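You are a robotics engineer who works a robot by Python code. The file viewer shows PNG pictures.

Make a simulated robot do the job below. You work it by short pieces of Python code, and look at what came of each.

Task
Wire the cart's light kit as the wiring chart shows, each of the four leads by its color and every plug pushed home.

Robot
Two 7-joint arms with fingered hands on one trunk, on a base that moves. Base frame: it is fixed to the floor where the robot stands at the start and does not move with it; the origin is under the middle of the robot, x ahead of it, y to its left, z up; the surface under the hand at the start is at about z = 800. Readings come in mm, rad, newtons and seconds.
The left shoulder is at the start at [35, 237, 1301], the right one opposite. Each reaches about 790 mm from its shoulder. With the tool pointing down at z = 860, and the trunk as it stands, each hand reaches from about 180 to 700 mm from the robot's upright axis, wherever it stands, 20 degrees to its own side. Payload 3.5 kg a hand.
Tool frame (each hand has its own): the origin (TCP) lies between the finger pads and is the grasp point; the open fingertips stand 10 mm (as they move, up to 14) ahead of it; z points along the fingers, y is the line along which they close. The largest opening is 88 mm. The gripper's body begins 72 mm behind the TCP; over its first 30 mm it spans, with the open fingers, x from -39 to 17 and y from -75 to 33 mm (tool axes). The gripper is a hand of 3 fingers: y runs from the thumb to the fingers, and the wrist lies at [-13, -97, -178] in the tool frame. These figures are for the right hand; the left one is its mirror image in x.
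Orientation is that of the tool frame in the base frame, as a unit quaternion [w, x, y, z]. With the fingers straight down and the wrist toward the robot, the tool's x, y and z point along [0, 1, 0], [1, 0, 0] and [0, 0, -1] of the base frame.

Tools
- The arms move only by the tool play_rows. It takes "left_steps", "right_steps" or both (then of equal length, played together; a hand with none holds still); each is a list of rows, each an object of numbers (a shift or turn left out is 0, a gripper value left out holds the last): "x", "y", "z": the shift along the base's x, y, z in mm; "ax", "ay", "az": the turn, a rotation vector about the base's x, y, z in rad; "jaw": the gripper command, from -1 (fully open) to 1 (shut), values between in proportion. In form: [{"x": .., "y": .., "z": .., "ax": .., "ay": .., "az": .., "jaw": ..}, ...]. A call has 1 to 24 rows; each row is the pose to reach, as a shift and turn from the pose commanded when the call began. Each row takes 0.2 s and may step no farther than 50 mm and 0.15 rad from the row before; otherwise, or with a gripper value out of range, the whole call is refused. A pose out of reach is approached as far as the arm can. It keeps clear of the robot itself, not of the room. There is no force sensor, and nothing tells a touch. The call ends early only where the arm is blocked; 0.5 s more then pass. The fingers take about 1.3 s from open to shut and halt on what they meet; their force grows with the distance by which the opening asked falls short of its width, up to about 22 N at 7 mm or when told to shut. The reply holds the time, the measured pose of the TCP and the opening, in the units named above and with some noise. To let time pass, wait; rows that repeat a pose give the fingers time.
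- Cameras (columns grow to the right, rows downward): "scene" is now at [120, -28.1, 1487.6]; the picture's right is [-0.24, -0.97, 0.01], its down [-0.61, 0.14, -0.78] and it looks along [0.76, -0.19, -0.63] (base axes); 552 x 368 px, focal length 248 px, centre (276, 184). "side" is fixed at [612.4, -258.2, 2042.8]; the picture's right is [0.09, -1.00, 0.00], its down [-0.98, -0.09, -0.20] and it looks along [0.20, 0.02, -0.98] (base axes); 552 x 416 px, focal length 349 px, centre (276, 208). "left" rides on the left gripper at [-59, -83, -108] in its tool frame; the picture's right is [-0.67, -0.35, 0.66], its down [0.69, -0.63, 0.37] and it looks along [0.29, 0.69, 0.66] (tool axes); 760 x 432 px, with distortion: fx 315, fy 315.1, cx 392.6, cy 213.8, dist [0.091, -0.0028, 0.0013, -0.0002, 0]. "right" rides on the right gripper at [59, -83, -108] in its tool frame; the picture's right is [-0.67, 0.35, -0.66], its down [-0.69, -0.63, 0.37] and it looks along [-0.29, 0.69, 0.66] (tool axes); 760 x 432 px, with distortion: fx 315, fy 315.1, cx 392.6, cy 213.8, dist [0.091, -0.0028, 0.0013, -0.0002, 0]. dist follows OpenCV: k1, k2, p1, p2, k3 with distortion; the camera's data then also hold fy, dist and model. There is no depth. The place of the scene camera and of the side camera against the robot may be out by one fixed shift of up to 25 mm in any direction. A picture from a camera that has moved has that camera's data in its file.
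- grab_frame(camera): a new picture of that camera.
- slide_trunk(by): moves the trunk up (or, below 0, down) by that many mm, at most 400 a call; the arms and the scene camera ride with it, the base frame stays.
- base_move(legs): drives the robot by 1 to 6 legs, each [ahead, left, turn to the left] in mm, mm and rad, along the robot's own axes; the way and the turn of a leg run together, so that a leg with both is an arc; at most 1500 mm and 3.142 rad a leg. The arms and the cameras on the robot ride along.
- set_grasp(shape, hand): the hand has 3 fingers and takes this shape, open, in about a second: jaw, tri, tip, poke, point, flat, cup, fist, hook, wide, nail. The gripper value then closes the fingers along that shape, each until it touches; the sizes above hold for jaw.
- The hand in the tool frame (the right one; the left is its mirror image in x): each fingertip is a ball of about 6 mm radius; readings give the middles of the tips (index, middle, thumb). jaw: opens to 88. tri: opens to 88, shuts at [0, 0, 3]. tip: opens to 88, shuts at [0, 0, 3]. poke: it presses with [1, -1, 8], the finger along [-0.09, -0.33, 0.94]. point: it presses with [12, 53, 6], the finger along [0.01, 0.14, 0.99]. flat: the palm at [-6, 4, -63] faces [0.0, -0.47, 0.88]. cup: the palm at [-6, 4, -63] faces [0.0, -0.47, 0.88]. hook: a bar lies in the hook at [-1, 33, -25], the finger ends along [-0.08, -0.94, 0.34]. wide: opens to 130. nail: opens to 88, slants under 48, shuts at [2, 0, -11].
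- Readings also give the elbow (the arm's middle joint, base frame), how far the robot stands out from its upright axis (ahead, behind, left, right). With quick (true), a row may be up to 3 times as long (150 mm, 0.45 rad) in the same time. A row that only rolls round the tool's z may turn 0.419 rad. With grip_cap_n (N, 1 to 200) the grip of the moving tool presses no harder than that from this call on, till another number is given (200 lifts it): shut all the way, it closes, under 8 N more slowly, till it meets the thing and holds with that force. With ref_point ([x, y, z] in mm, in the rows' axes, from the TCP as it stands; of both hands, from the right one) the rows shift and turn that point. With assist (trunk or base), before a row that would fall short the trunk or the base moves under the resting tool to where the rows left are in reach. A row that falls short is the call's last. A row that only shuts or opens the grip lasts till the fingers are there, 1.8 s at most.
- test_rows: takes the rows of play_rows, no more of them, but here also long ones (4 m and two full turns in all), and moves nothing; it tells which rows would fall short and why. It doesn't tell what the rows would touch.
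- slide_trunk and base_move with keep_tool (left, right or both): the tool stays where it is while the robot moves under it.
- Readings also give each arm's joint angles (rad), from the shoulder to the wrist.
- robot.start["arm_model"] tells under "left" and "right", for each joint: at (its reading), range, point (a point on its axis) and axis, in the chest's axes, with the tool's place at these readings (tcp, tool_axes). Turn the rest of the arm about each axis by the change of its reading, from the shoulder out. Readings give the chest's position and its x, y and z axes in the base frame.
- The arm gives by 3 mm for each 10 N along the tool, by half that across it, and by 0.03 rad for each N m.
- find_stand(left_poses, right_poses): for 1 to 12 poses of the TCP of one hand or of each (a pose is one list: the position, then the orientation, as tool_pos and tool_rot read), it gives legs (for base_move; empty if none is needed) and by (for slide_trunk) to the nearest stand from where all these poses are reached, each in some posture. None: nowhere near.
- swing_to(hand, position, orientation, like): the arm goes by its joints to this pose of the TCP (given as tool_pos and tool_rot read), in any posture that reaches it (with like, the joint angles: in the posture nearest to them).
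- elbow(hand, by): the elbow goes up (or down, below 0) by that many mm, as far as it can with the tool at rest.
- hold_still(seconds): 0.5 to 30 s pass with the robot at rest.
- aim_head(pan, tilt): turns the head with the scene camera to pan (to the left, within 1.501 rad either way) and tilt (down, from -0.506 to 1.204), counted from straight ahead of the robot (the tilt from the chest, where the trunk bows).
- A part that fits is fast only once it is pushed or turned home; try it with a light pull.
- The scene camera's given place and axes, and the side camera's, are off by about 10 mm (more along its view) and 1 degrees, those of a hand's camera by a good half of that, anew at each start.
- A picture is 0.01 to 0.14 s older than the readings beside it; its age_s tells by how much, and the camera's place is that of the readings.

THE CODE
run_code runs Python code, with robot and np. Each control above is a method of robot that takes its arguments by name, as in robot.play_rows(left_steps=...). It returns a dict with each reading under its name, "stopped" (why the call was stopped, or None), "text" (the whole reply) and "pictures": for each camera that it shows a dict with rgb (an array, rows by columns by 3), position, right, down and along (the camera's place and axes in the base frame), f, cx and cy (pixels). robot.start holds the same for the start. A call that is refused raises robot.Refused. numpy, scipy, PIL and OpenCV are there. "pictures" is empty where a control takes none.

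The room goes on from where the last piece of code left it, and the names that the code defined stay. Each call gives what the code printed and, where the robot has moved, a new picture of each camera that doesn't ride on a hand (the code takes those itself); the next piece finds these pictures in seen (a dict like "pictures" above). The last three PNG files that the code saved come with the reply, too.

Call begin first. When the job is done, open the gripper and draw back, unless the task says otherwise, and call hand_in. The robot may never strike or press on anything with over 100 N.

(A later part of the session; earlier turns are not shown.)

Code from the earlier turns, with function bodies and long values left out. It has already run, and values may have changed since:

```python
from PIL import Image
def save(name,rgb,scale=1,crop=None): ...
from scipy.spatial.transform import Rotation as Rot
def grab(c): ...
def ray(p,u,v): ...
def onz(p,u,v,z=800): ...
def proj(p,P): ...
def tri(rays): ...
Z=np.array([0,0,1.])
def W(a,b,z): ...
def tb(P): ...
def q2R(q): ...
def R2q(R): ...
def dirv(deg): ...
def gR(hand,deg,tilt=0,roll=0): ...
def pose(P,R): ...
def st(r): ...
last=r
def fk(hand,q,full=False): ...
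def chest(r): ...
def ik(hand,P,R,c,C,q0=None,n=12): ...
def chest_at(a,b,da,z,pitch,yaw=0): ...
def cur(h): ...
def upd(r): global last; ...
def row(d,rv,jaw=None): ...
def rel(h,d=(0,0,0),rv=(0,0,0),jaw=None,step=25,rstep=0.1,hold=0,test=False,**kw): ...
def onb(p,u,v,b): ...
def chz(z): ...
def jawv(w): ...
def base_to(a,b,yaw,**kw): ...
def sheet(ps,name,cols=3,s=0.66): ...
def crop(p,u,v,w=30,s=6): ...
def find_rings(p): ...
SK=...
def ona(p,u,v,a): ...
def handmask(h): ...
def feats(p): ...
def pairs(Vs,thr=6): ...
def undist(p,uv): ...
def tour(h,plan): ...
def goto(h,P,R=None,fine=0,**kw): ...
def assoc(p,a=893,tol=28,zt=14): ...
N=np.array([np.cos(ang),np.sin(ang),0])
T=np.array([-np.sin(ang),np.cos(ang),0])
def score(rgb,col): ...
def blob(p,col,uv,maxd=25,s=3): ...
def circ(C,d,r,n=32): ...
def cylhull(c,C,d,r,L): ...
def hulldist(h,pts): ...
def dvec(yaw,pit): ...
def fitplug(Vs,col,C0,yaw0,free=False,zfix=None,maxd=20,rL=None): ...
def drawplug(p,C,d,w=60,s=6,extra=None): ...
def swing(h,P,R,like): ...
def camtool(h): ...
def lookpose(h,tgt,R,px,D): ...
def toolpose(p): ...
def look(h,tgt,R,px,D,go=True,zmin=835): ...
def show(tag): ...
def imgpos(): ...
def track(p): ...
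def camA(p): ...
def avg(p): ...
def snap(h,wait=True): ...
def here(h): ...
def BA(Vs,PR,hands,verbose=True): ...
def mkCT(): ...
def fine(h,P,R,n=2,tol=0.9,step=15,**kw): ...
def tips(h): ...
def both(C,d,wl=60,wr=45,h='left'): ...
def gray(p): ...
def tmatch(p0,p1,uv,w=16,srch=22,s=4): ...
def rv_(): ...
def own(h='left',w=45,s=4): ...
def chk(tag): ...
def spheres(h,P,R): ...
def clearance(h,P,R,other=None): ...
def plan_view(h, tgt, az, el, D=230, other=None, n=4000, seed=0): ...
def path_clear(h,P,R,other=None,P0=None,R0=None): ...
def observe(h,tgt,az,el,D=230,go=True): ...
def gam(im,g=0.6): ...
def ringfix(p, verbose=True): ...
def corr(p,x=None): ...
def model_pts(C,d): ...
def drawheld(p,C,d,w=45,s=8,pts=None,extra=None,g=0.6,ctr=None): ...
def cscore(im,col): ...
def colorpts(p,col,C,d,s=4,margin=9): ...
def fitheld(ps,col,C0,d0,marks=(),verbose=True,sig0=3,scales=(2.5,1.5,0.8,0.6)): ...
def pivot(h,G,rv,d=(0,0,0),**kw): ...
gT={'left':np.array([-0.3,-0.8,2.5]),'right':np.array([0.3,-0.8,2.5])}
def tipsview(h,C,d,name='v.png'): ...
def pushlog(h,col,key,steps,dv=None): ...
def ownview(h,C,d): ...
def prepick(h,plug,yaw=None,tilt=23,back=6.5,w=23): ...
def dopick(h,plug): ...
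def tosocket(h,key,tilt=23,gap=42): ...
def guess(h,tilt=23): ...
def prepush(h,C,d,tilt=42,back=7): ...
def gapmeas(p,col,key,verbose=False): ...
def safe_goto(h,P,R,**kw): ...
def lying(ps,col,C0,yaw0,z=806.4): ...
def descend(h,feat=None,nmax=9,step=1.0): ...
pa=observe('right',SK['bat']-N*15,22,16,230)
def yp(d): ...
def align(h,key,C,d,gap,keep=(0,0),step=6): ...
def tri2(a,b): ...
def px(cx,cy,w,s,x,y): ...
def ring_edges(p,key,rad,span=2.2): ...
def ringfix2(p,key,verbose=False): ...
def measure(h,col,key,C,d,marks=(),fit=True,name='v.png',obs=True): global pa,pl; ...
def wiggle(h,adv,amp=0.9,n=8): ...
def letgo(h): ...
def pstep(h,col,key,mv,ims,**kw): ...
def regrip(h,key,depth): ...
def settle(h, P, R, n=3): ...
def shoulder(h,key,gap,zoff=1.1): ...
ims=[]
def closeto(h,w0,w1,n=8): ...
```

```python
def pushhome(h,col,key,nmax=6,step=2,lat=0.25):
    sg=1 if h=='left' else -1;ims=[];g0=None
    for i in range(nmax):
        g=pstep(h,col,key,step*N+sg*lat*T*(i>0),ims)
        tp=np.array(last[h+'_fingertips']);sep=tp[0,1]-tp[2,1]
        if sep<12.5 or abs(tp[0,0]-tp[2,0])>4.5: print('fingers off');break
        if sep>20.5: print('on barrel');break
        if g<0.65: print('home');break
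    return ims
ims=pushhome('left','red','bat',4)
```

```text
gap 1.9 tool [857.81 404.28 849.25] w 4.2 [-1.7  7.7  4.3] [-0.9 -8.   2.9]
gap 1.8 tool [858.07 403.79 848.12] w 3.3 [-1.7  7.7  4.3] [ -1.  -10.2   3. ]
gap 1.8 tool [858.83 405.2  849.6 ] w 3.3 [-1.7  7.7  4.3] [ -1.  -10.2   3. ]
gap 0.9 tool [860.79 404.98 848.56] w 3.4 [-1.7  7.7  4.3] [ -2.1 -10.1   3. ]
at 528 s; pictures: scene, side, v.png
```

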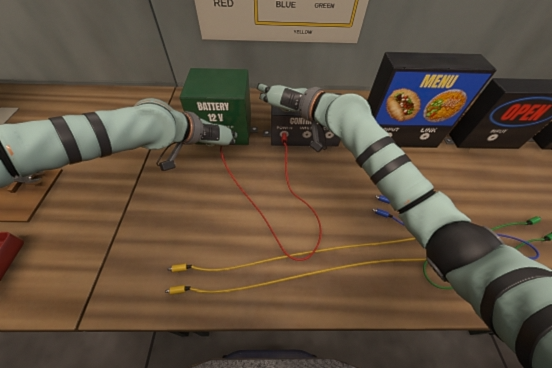

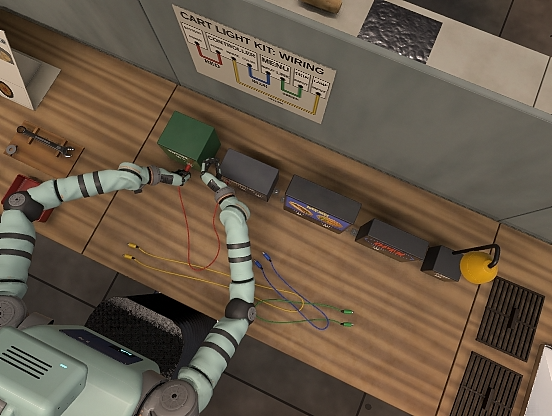

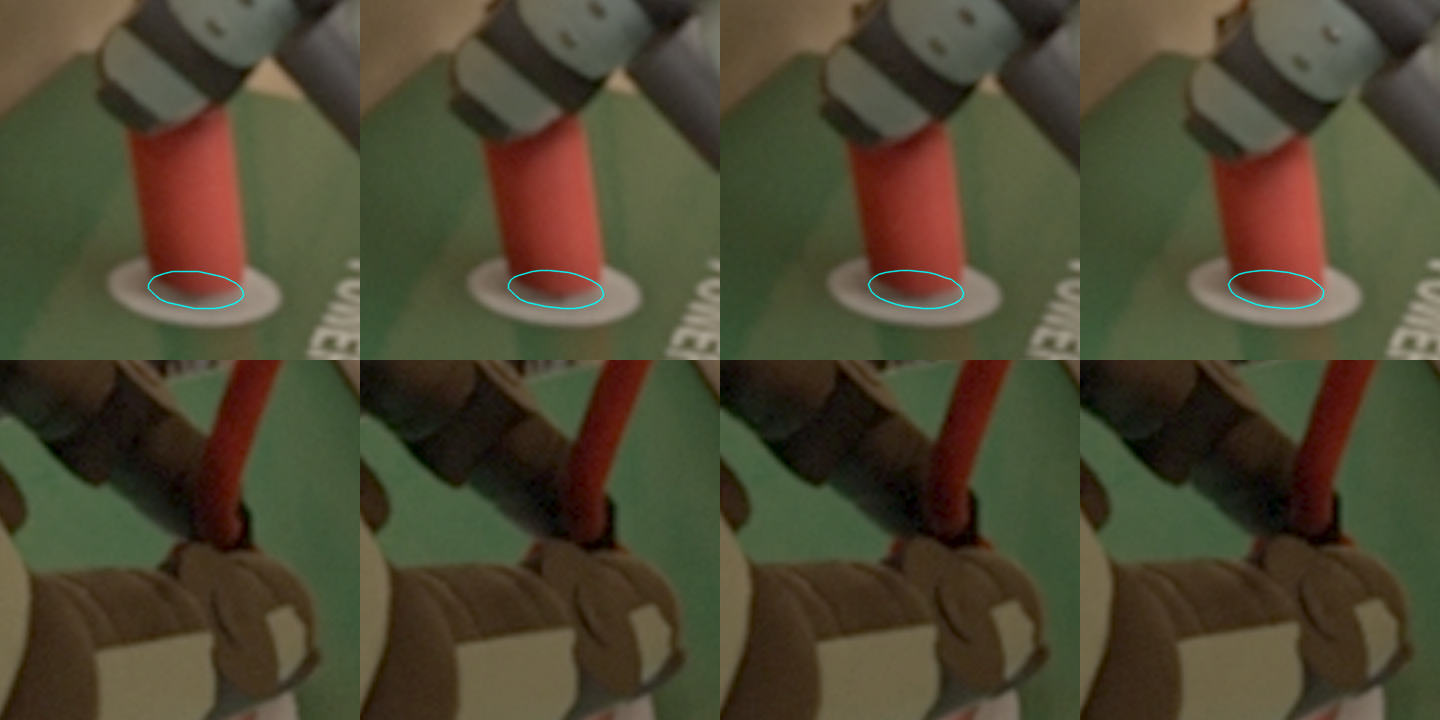

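```python
ims=[]
for i in range(3):
    g=pstep('left','red','bat',1.3*N+0.15*T,ims)
    tp=np.array(last['left_fingertips'])
    if tp[0,1]-tp[2,1]>20.5: break
```

```text
gap 0.6 tool [861.16 405.05 848.73] w 3.4 [-1.7  7.7  4.3] [ -2.1 -10.1   3. ]
gap 0.7 tool [861.26 405.08 848.24] w 3.4 [-1.7  7.7  4.3] [ -2.1 -10.1   3. ]
gap 0.7 tool [867.87 404.87 847.93] w 3.1 [-0.2  9.9  3.7] [ -0.3 -11.8   2.9]
at 531 s; pictures: scene, side, v.png
```

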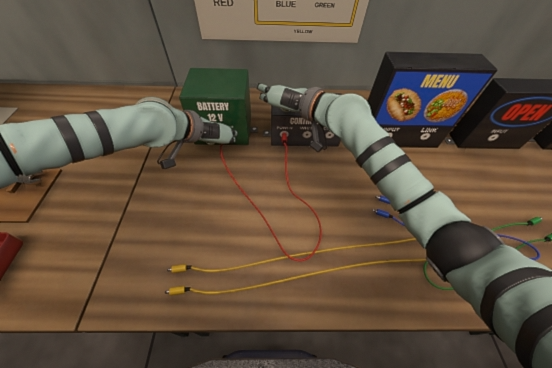

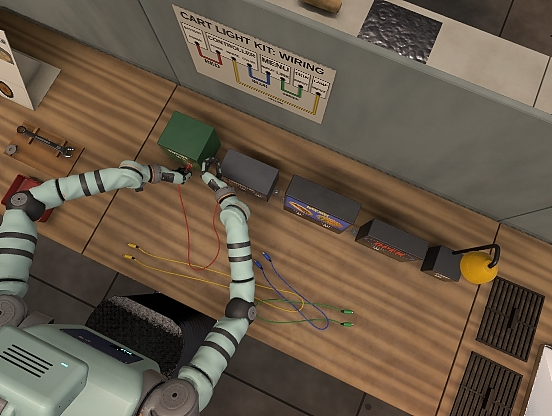

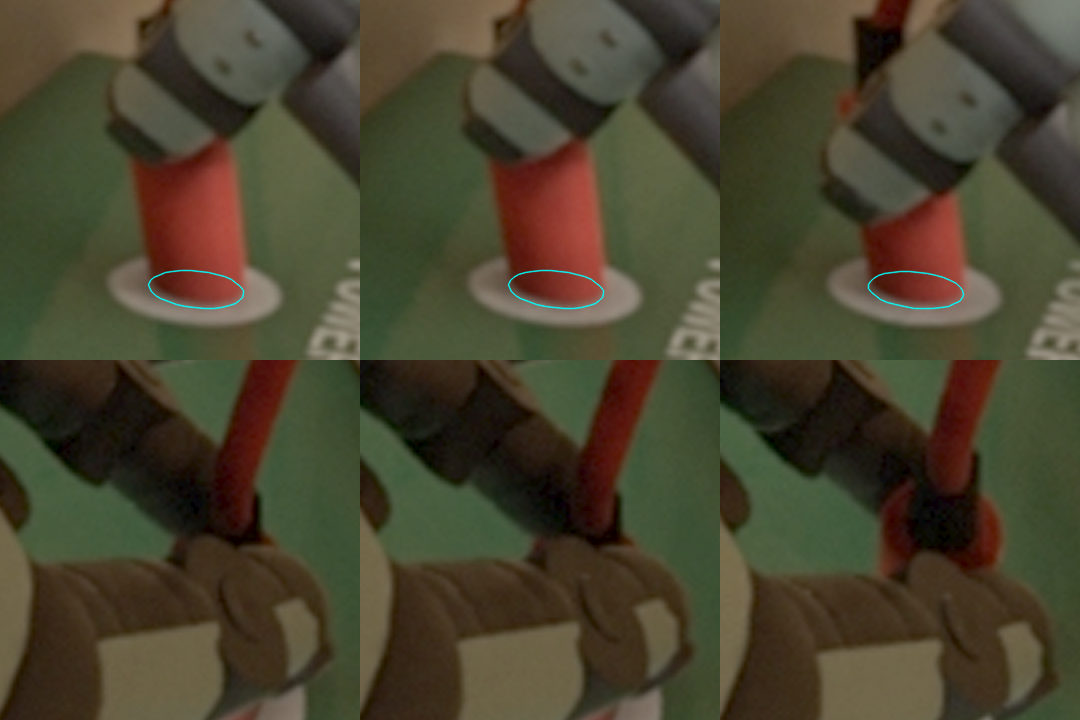

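```python
def finish(h,col,key):
    rel(h,jaw=jawv(24));rel(h,jaw=jawv(24),hold=1)
    rel(h,-8*N+14*Z,step=6);rel(h,-25*N+30*Z,step=15)
    C,d=measure(h,col,key,SK[key]-N*13,N,name='v0.png');print('gap',gapmeas(pa,col,key,True))
finish('left','red','bat')
```

```text
ring left 55 [-0.96 -0.01 -0.16] 0.03
ring right 57 [ 0.29 -1.15  0.  ] 0.08
held [876.36 403.45 846.15] yaw,pitch [ 5.75 -1.56] tip [898.54 405.68 845.54] sd [1.16 1.26 0.49 4.8  1.64]
tip-socket [8.15 0.25 0.41] w 23.5 tool [834.84 404.81 892.91]
[0.6 0.5 0.6 0.7 0.6]
gap 0.6000000000000005
at 535 s; pictures: scene, side, v0.png
```

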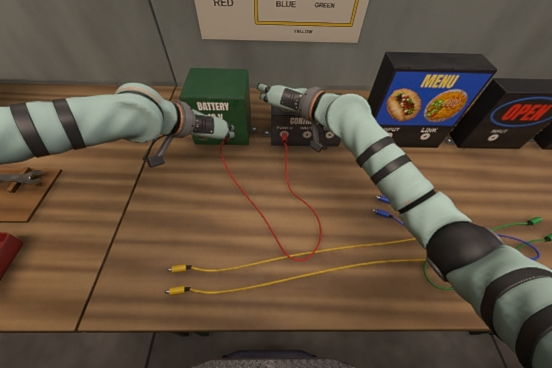

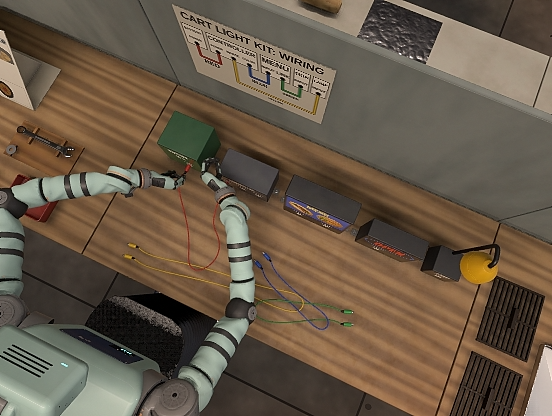

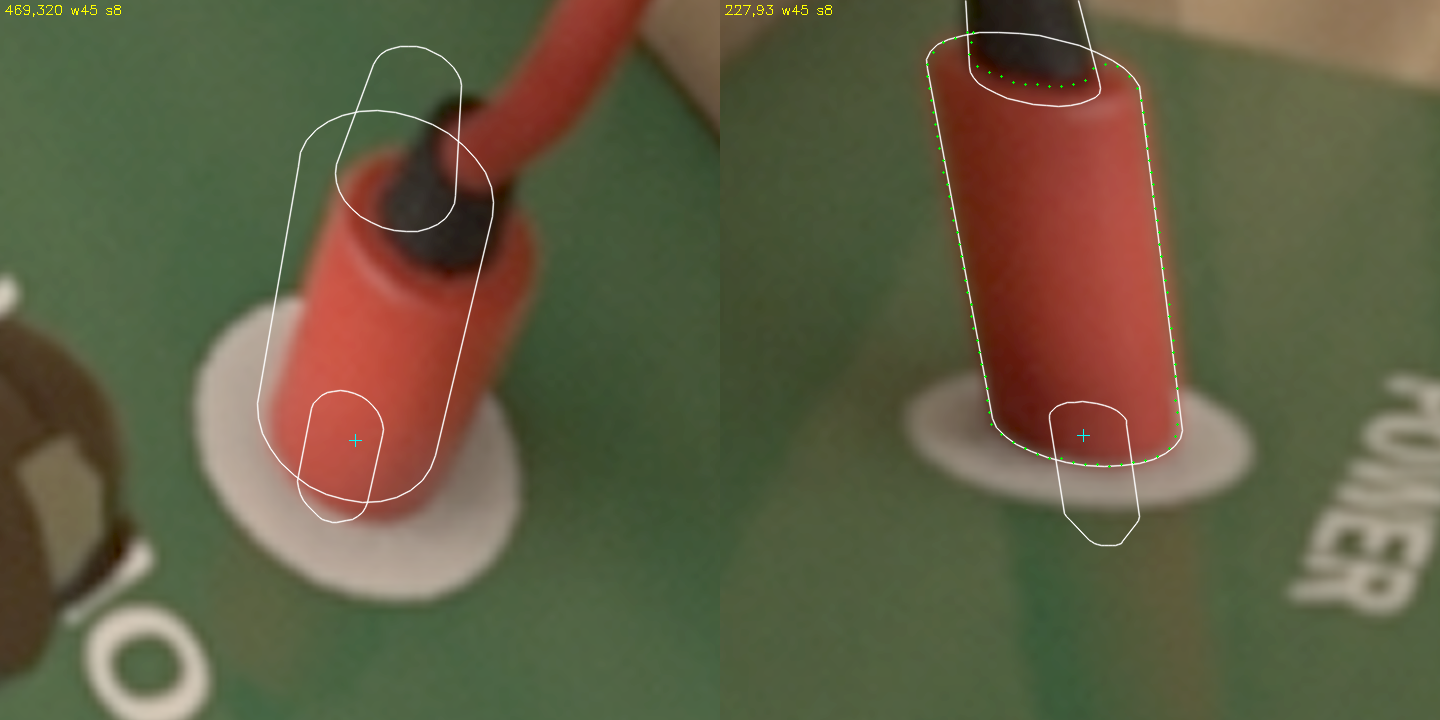

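```python
def park_right():
    rel('right',-N*110+Z*25-T*30)
    x,y,hh=last['robot x, y, heading'];b=np.array([x,y,0])@T;a=np.array([x,y,0])@N
    return safe_goto('right',W(a+440,b-190,980),gR('right',-20,0))
park_right()
safe_goto('left',W(700,480,920),gR('left',65,20))
r=base_to(100,280,0);st(r)
upd(robot.set_grasp(shape='nail',hand='left'));rel('left',jaw=jawv(40))
Vq=tour('left',[((545,525,880),90,0,0),((555,465,850),95,20,0)])
sheet(Vq,'v0.png',2,1)
Y1=lying(Vq,'yellow',W(553,462,806.4),95)
```

```text
left tb [579.82 473.45 921.3 ] w 23.5 q [1.073, 1.122, -0.998, 2.258, 1.176, -1.702, 1.325] elb [ 368.95  740.88 1093.3 ]
right tb [542.8   88.41 979.7 ] w 2.9 q [0.782, 1.101, -0.36, 2.059, 2.066, -1.613, 0.173] elb [ 328.47 -195.64 1054.2 ]
base [101.01 277.95] -0.336 chest [ 116.95  281.71 1146.6 ] pitch -7.839582896926703 [[0.9337, -0.3276, -0.1446], [0.3311, 0.9436, 0.0002], [0.1364, -0.0481, 0.9895]] [-223.0, 231.0] [513.0, 260.0, 524.0, 555.0] stopped None t 545.1
yellow 1 [553.56 462.3  806.4 ] yaw,pitch [98.51  0.  ] r,L 6.2 25 med 0.94
at 552 s; pictures: scene, side, v0.png, v.png
```

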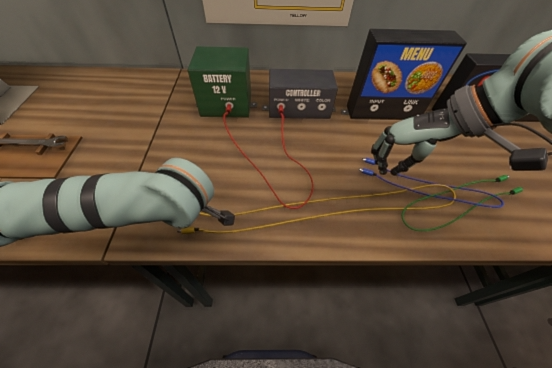

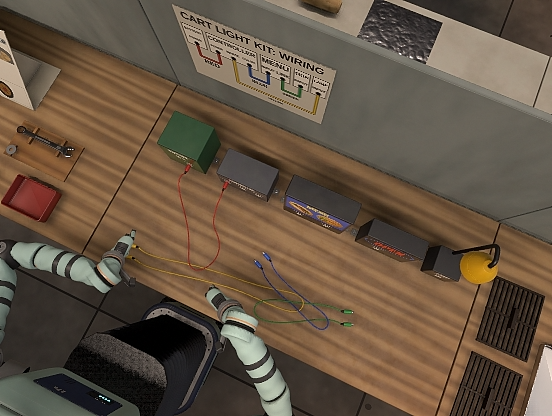

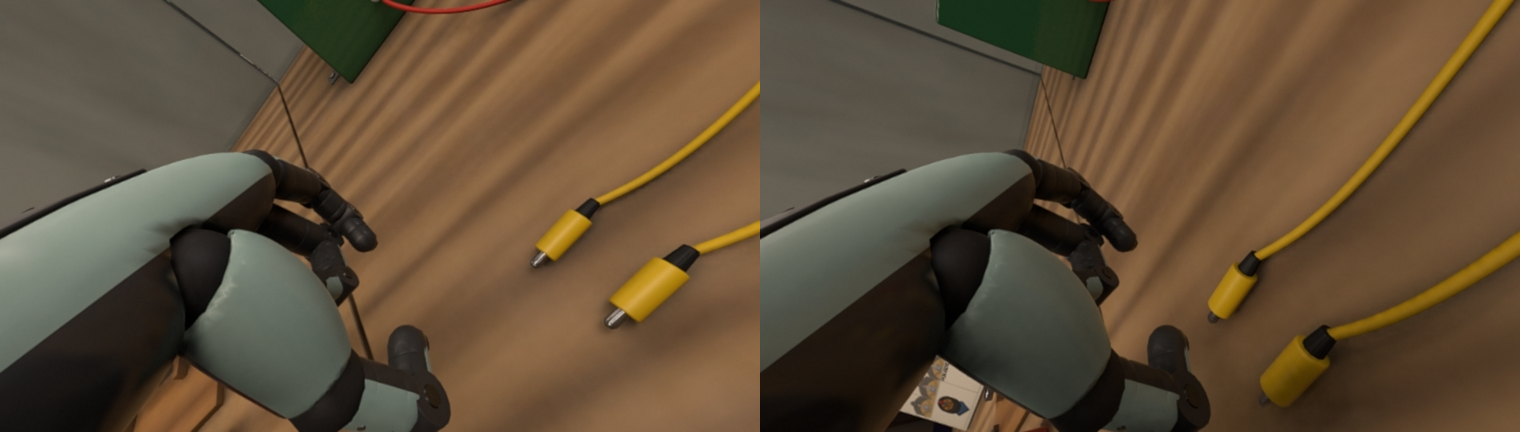

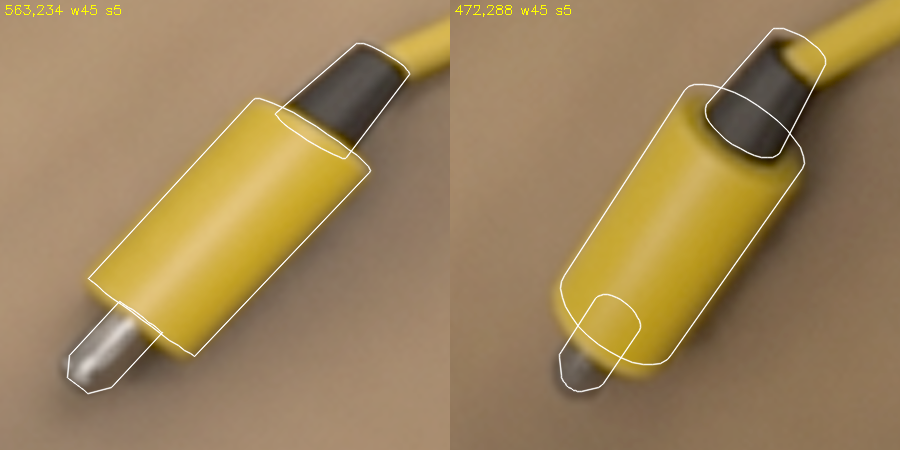

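```python
Y1=(W(553.2,462.8,806.4),dirv(98.5),98.5)
i0=prepick('left',Y1,back=6.5,w=21)
p=snap('left');save('l.png',gam(p['rgb'],0.8),2,(250,150,650,432))
Image.fromarray(i0).save('v.png');st(last)
```

```text
fine left 1 [ 1.5   1.05 -1.35] 0.19
fine left 1 [-0.65  1.1   1.19] 0.27
[array([17.25,  3.61,  1.61]), array([-16.76,  -1.53,   3.05])]
left tb [552.67 463.23 804.  ] w 21.4 q [0.981, 0.768, -1.223, 2.021, 1.199, -2.318, 2.208] elb [ 394.03  667.86 1008.8 ]
right tb [542.68  88.16 979.9 ] w 2.9 q [0.78, 1.101, -0.358, 2.061, 2.066, -1.611, 0.173] elb [ 327.72 -196.22 1054.4 ]
base [101.19 278.01] -0.336 chest [ 117.76  280.94 1146.8 ] pitch -7.839582896926703 [[0.9337, -0.3275, -0.1447], [0.3311, 0.9436, 0.0006], [0.1364, -0.0485, 0.9895]] [-223.0, 231.0] [505.0, 260.0, 448.0, 556.0] stopped None t 557.4
at 557 s; pictures: scene, side, l.png, v.png
```

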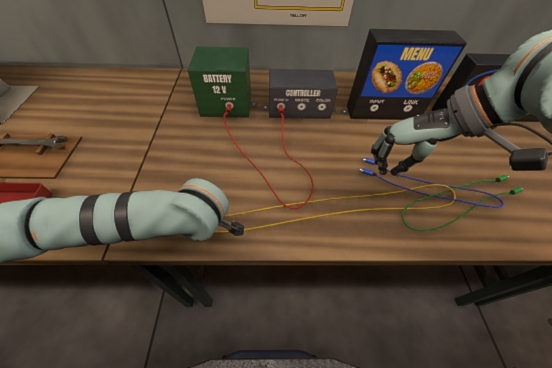

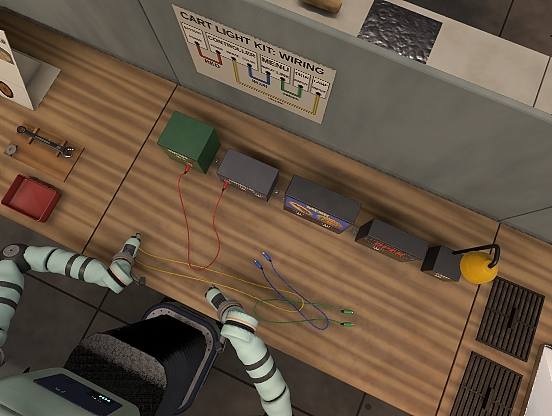

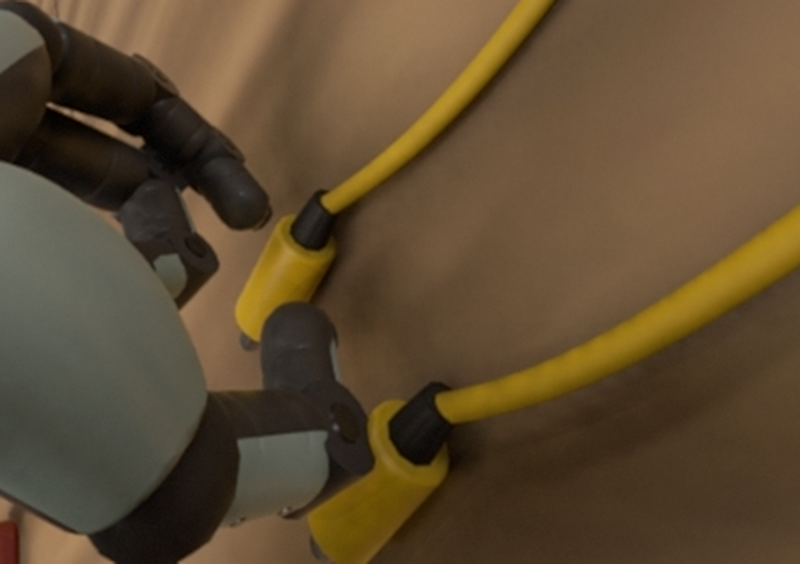

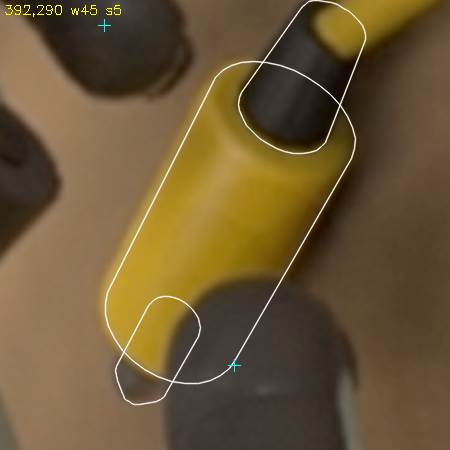

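```python
rel('left',-1.0*T+0.7*N-1.5*Z,hold=1)
ims=dopick('left',Y1);Image.fromarray(np.hstack(ims)).save('v.png')
```

```text
1 z 811.8 index [0.   0.01] thumb [ 0.07 -2.86]
2 z 811.8 index [ 0.01 -0.  ] thumb [-1.08 -1.83]
3 z 811.8 index [ 0.01 -0.01] thumb [-2.17 -0.21]
4 z 811.1 index [-0.    0.01] thumb [-2.37 -3.09]
5 z 807.1 index [-0.28 -0.26] thumb [ 0.48 -2.8 ]
9.7 [[-2.9, 9.0, -11.5], [7.3, -2.3, -46.9], [-1.5, -12.0, -12.3]]
8.6 [[-2.5, 9.3, -9.5], [6.5, -2.3, -46.3], [-2.0, -13.2, -11.9]]
at 567 s; pictures: scene, side, v.png
```

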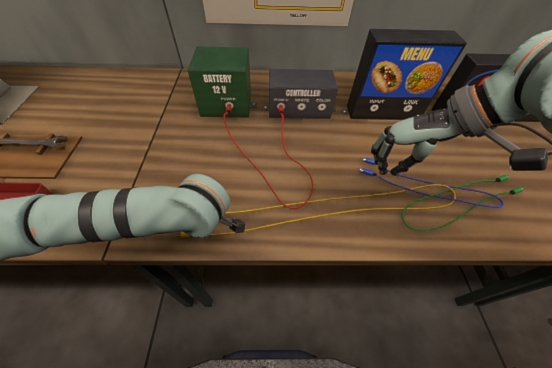

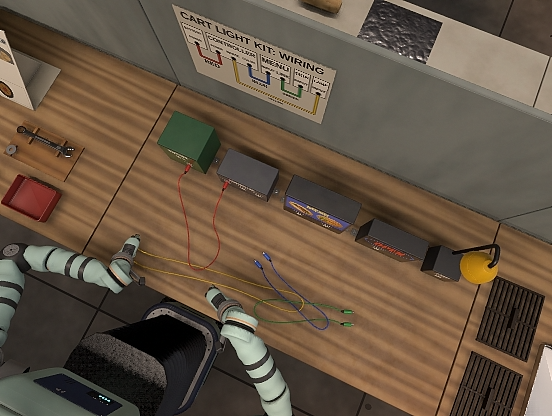

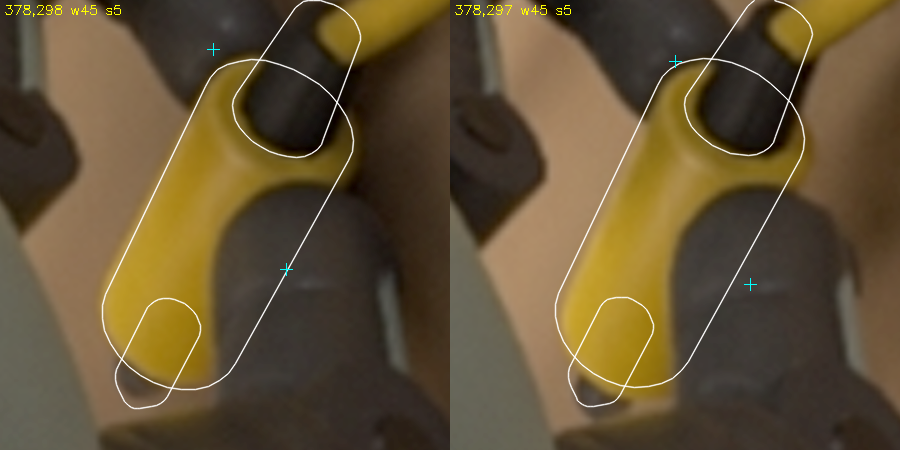

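```python
rel('left',jaw=1,grip_cap_n=8)
rel('left',Z*40,step=10)
goto('right',W(520,-30,1020))
print(goto('left',W(500,380,920),gR('left',75,23),test=True)[:200])
goto('left',W(500,380,920),gR('left',75,23),step=12,rstep=0.06);print(last['left_grip_width'])
p=snap('left');save('l.png',p['rgb'],1.5);st(last)
```

```text
every row is in reach
left fingertips at the last pose, as now bent (base frame): [[600.0, 183.0, 927.0], [588.0, 186.0, 964.0], [583.0, 196.0, 929.0]]
6.9
left tb [501.88 378.76 918.5 ] w 6.9 q [1.337, 0.731, -1.295, 2.356, 1.628, -2.517, 2.344] elb [ 446.77  633.   1086.3 ]
right tb [ 517.91  -29.27 1021.8 ] w 2.9 q [0.501, 1.381, -0.021, 1.967, 2.421, -1.677, -0.108] elb [ 253.42 -241.87 1101.  ]
base [101.19 278.01] -0.336 chest [ 117.5   281.06 1145.5 ] pitch -7.833799304427877 [[0.9337, -0.3275, -0.1448], [0.3311, 0.9436, 0.0011], [0.1363, -0.049, 0.9895]] [-223.0, 231.0] [450.0, 260.0, 408.0, 599.0] stopped None t 573.3
at 573 s; pictures: scene, side, l.png
```

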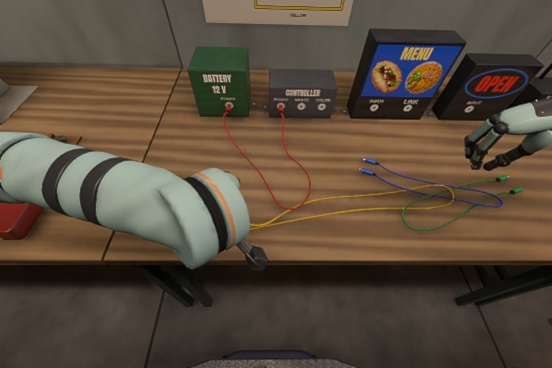

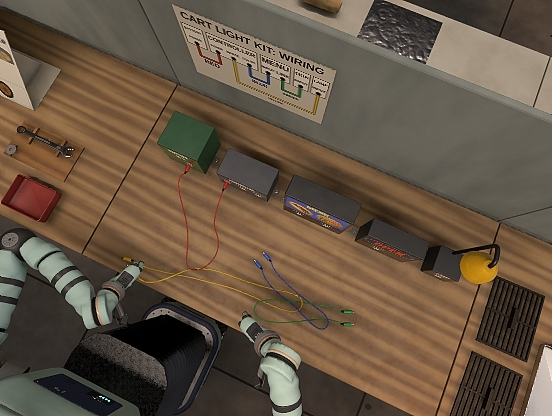

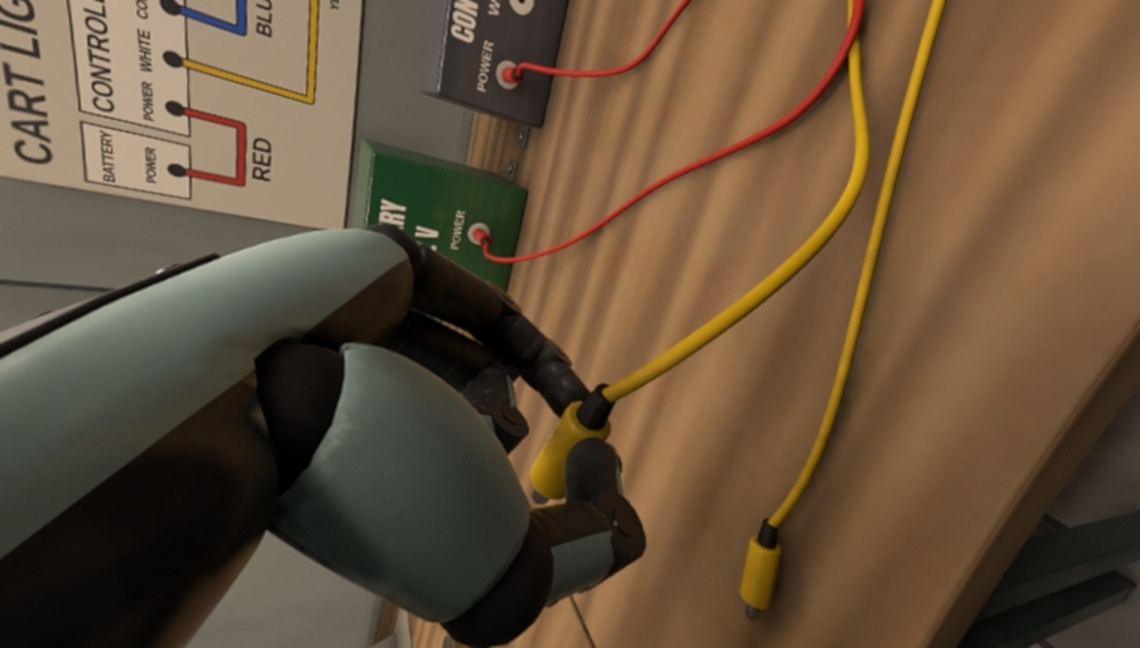

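```python
rel('left',Z*50+N*10,step=12)
r=base_to(60,160,0);st(r)
p=snap('left');save('l.png',p['rgb'],1.5)
s_=grab('scene');save('s.png',s_['rgb'],4,(120,120,420,280))
```

```text
left tb [468.58 258.77 969.9 ] w 6.9 q [1.524, 0.794, -1.272, 2.36, 1.777, -2.433, 2.311] elb [ 419.04  511.04 1147.7 ]
right tb [ 475.27 -147.97 1021.2 ] w 2.9 q [0.504, 1.381, -0.023, 1.967, 2.421, -1.676, -0.106] elb [ 210.87 -362.97 1100.1 ]
base [ 61.65 165.9 ] -0.347 chest [  76.93  163.08 1146.7 ] pitch -7.816449008614412 [[0.9318, -0.3329, -0.1448], [0.3366, 0.9417, 0.0012], [0.136, -0.0499, 0.9895]] [-223.0, 231.0] [450.0, 260.0, 408.0, 599.0] stopped None t 577.2
at 578 s; pictures: scene, side, l.png, s.png
```

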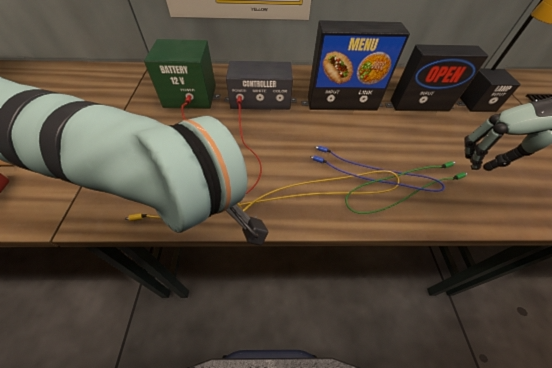

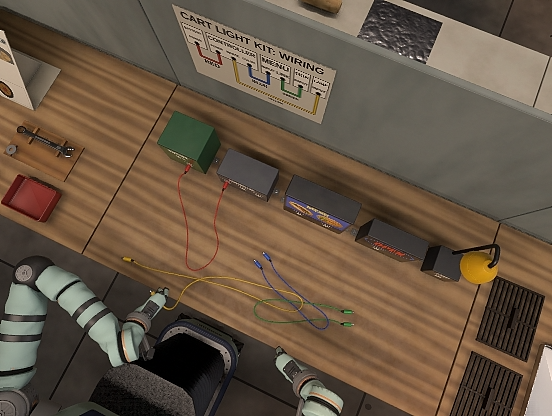

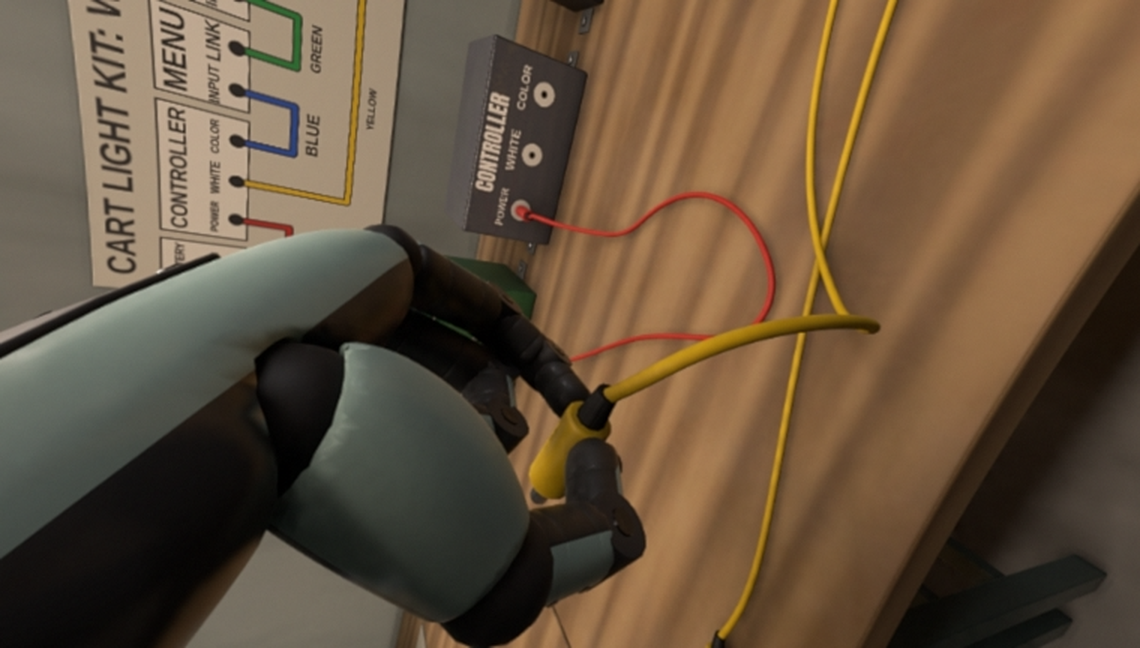

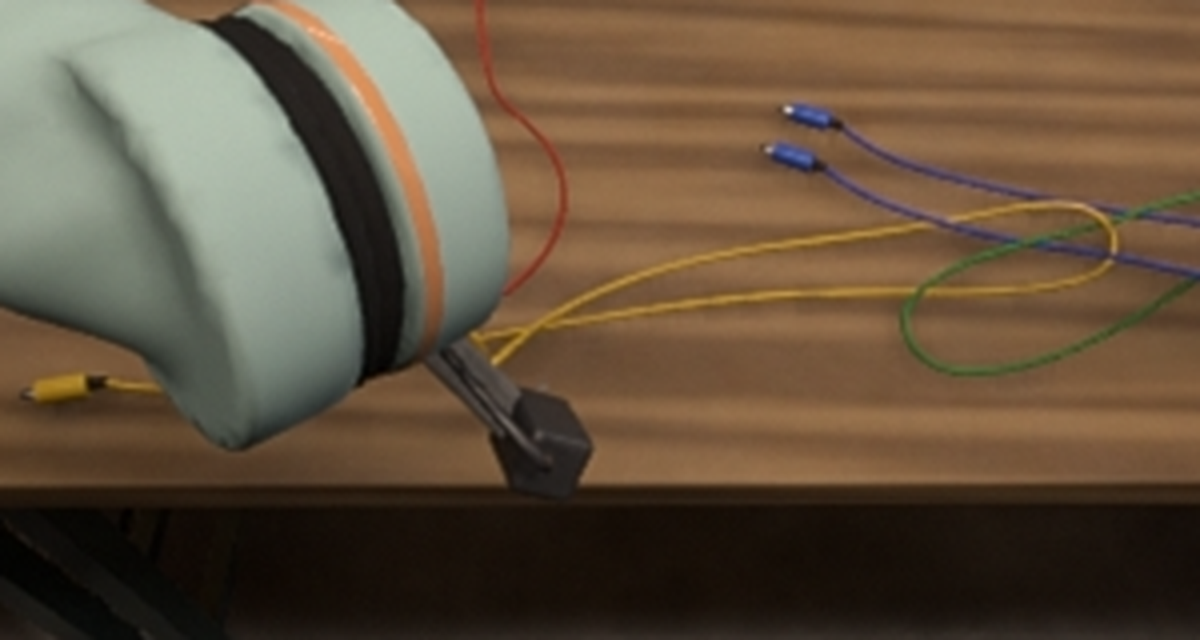

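```python
Pn=W(660,250,960);Rn=gR('left',15,23);print(goto('left',Pn,Rn,test=True)[:100])
goto('left',Pn,Rn,step=15,rstep=0.06)
safe_goto('right',W(480,-40,1020),gR('right',-50,0))
r=base_to(80,-130,0);print(last['left_grip_width'])
upd(robot.aim_head(pan=-0.7,tilt=0.7))
s_=grab('scene');save('s.png',s_['rgb'],2.5);st(last)
```

```text
every row is in reach
left fingertips at the last pose, as now bent (base frame): [[698.0, 10.0, 967
7.4
left tb [678.18 -44.16 959.4 ] w 7.4 q [1.175, 0.77, -0.768, 1.618, 1.536, -1.288, -0.136] elb [ 407.07  241.1  1063.5 ]
right tb [ 500.52 -337.65 1019.5 ] w 2.9 q [0.843, 1.344, -0.389, 2.299, 1.854, -1.484, 0.826] elb [ 279.87 -640.01 1118.7 ]
base [  77.2  -130.97] -0.342 chest [  96.4  -133.16 1146.  ] pitch -7.880070298667481 [[0.9332, -0.3286, -0.1456], [0.3322, 0.9432, 0.0006], [0.1371, -0.0489, 0.9893]] [-223.0, 232.0] [615.0, 256.0, 451.0, 579.0] stopped None t 587.6
at 588 s; pictures: scene, side, s.png
```

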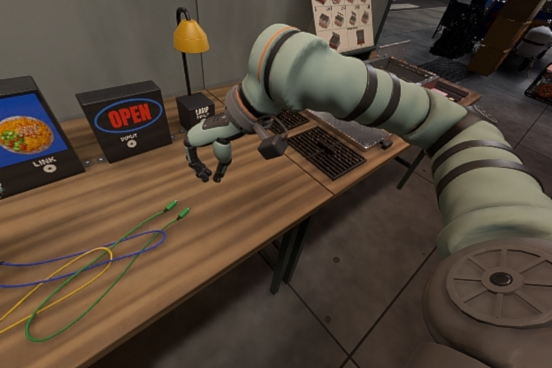

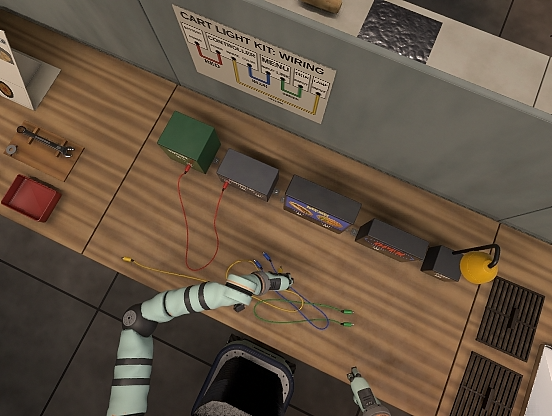

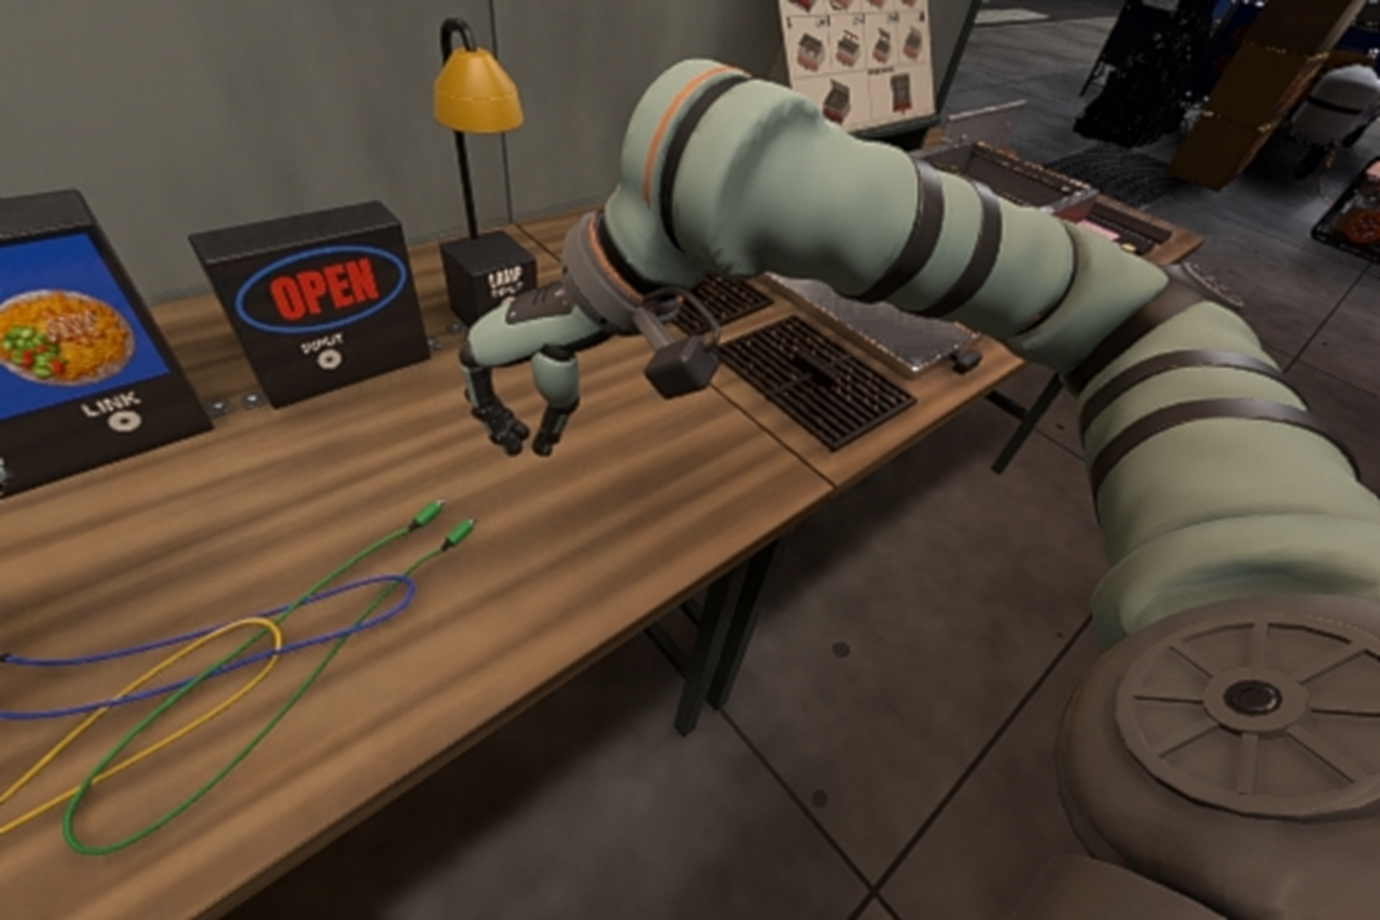

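```python
sh_=tri([ray(seen['scene'],191,44),ray(seen['side'],479,268)]);print(tb(sh_[0]),sh_[1])
print([tb(onz(seen['scene'],*uv,0)) for uv in [(273,293),(288,283),(399,188)]])
upd(robot.aim_head(pan=0.25,tilt=0.75))
r=base_to(100,-400,0);print(last['left_grip_width'])
D=grab('side');save('d.png',D['rgb'],3,(90,130,520,400))
p=snap('left');save('l.png',p['rgb'],1.5)
```

```text
[ 921.58 -523.18 1081.03] [np.float64(7.783057705448505), np.float64(7.783057705448671)]
[array([ 526.29, -593.83,    0.  ]), array([ 516.89, -690.91,    0.  ]), array([  534.94, -1869.77,     0.  ])]
7.4
at 592 s; pictures: scene, side, d.png, l.png
```

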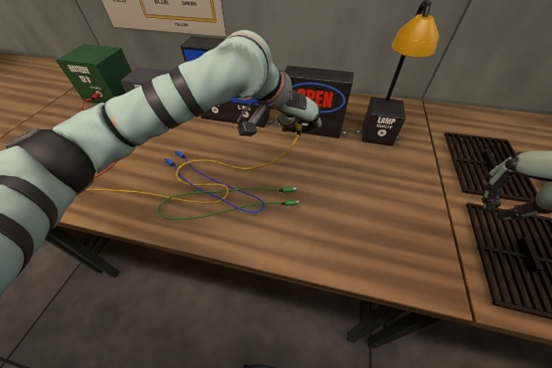

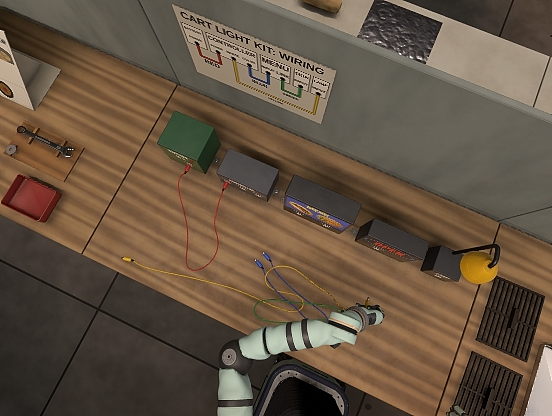

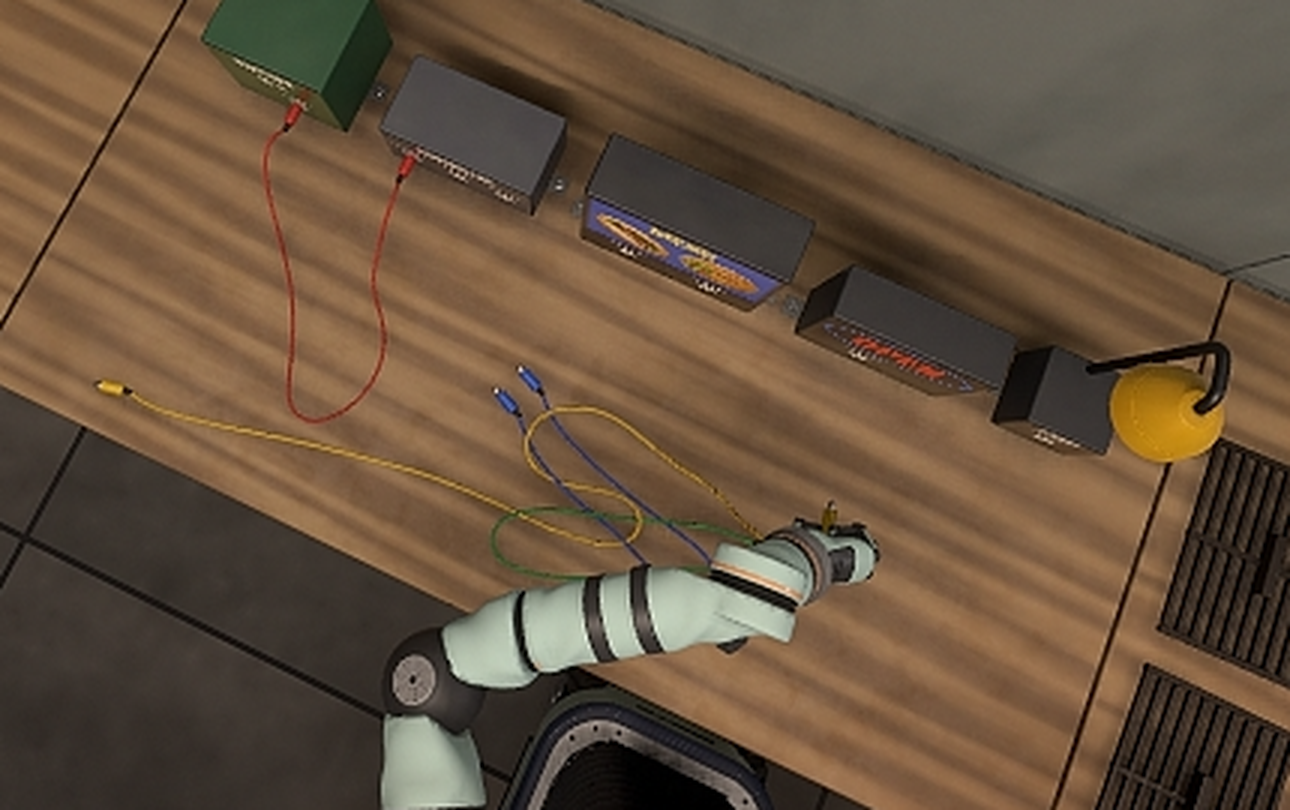

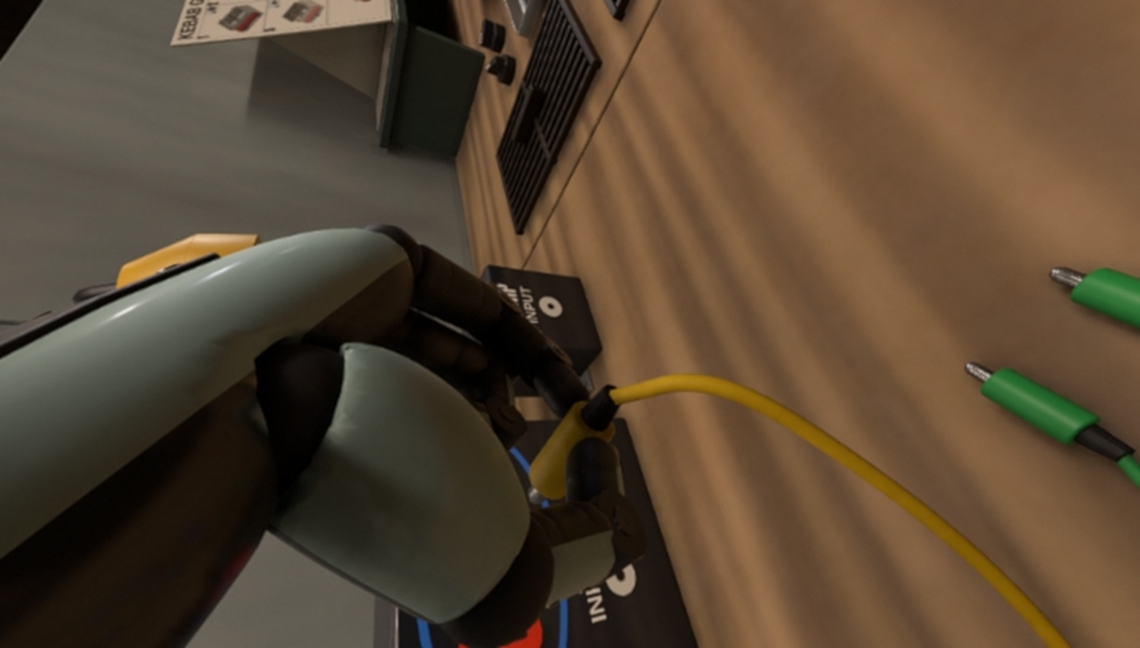

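```python
P,R=cur('left');goto('left',W(705,-314,860),gR('left',-5,23),step=12,rstep=0.06)
r=base_to(130,-520,0);print(last['left_grip_width'])
upd(robot.aim_head(pan=0.45,tilt=0.75))
D=grab('side');save('d.png',D['rgb'],3,(90,130,520,400))
s_=grab('scene');save('s.png',s_['rgb'],2.5)
```

```text
7.3
at 597 s; pictures: scene, side, d.png, s.png
```

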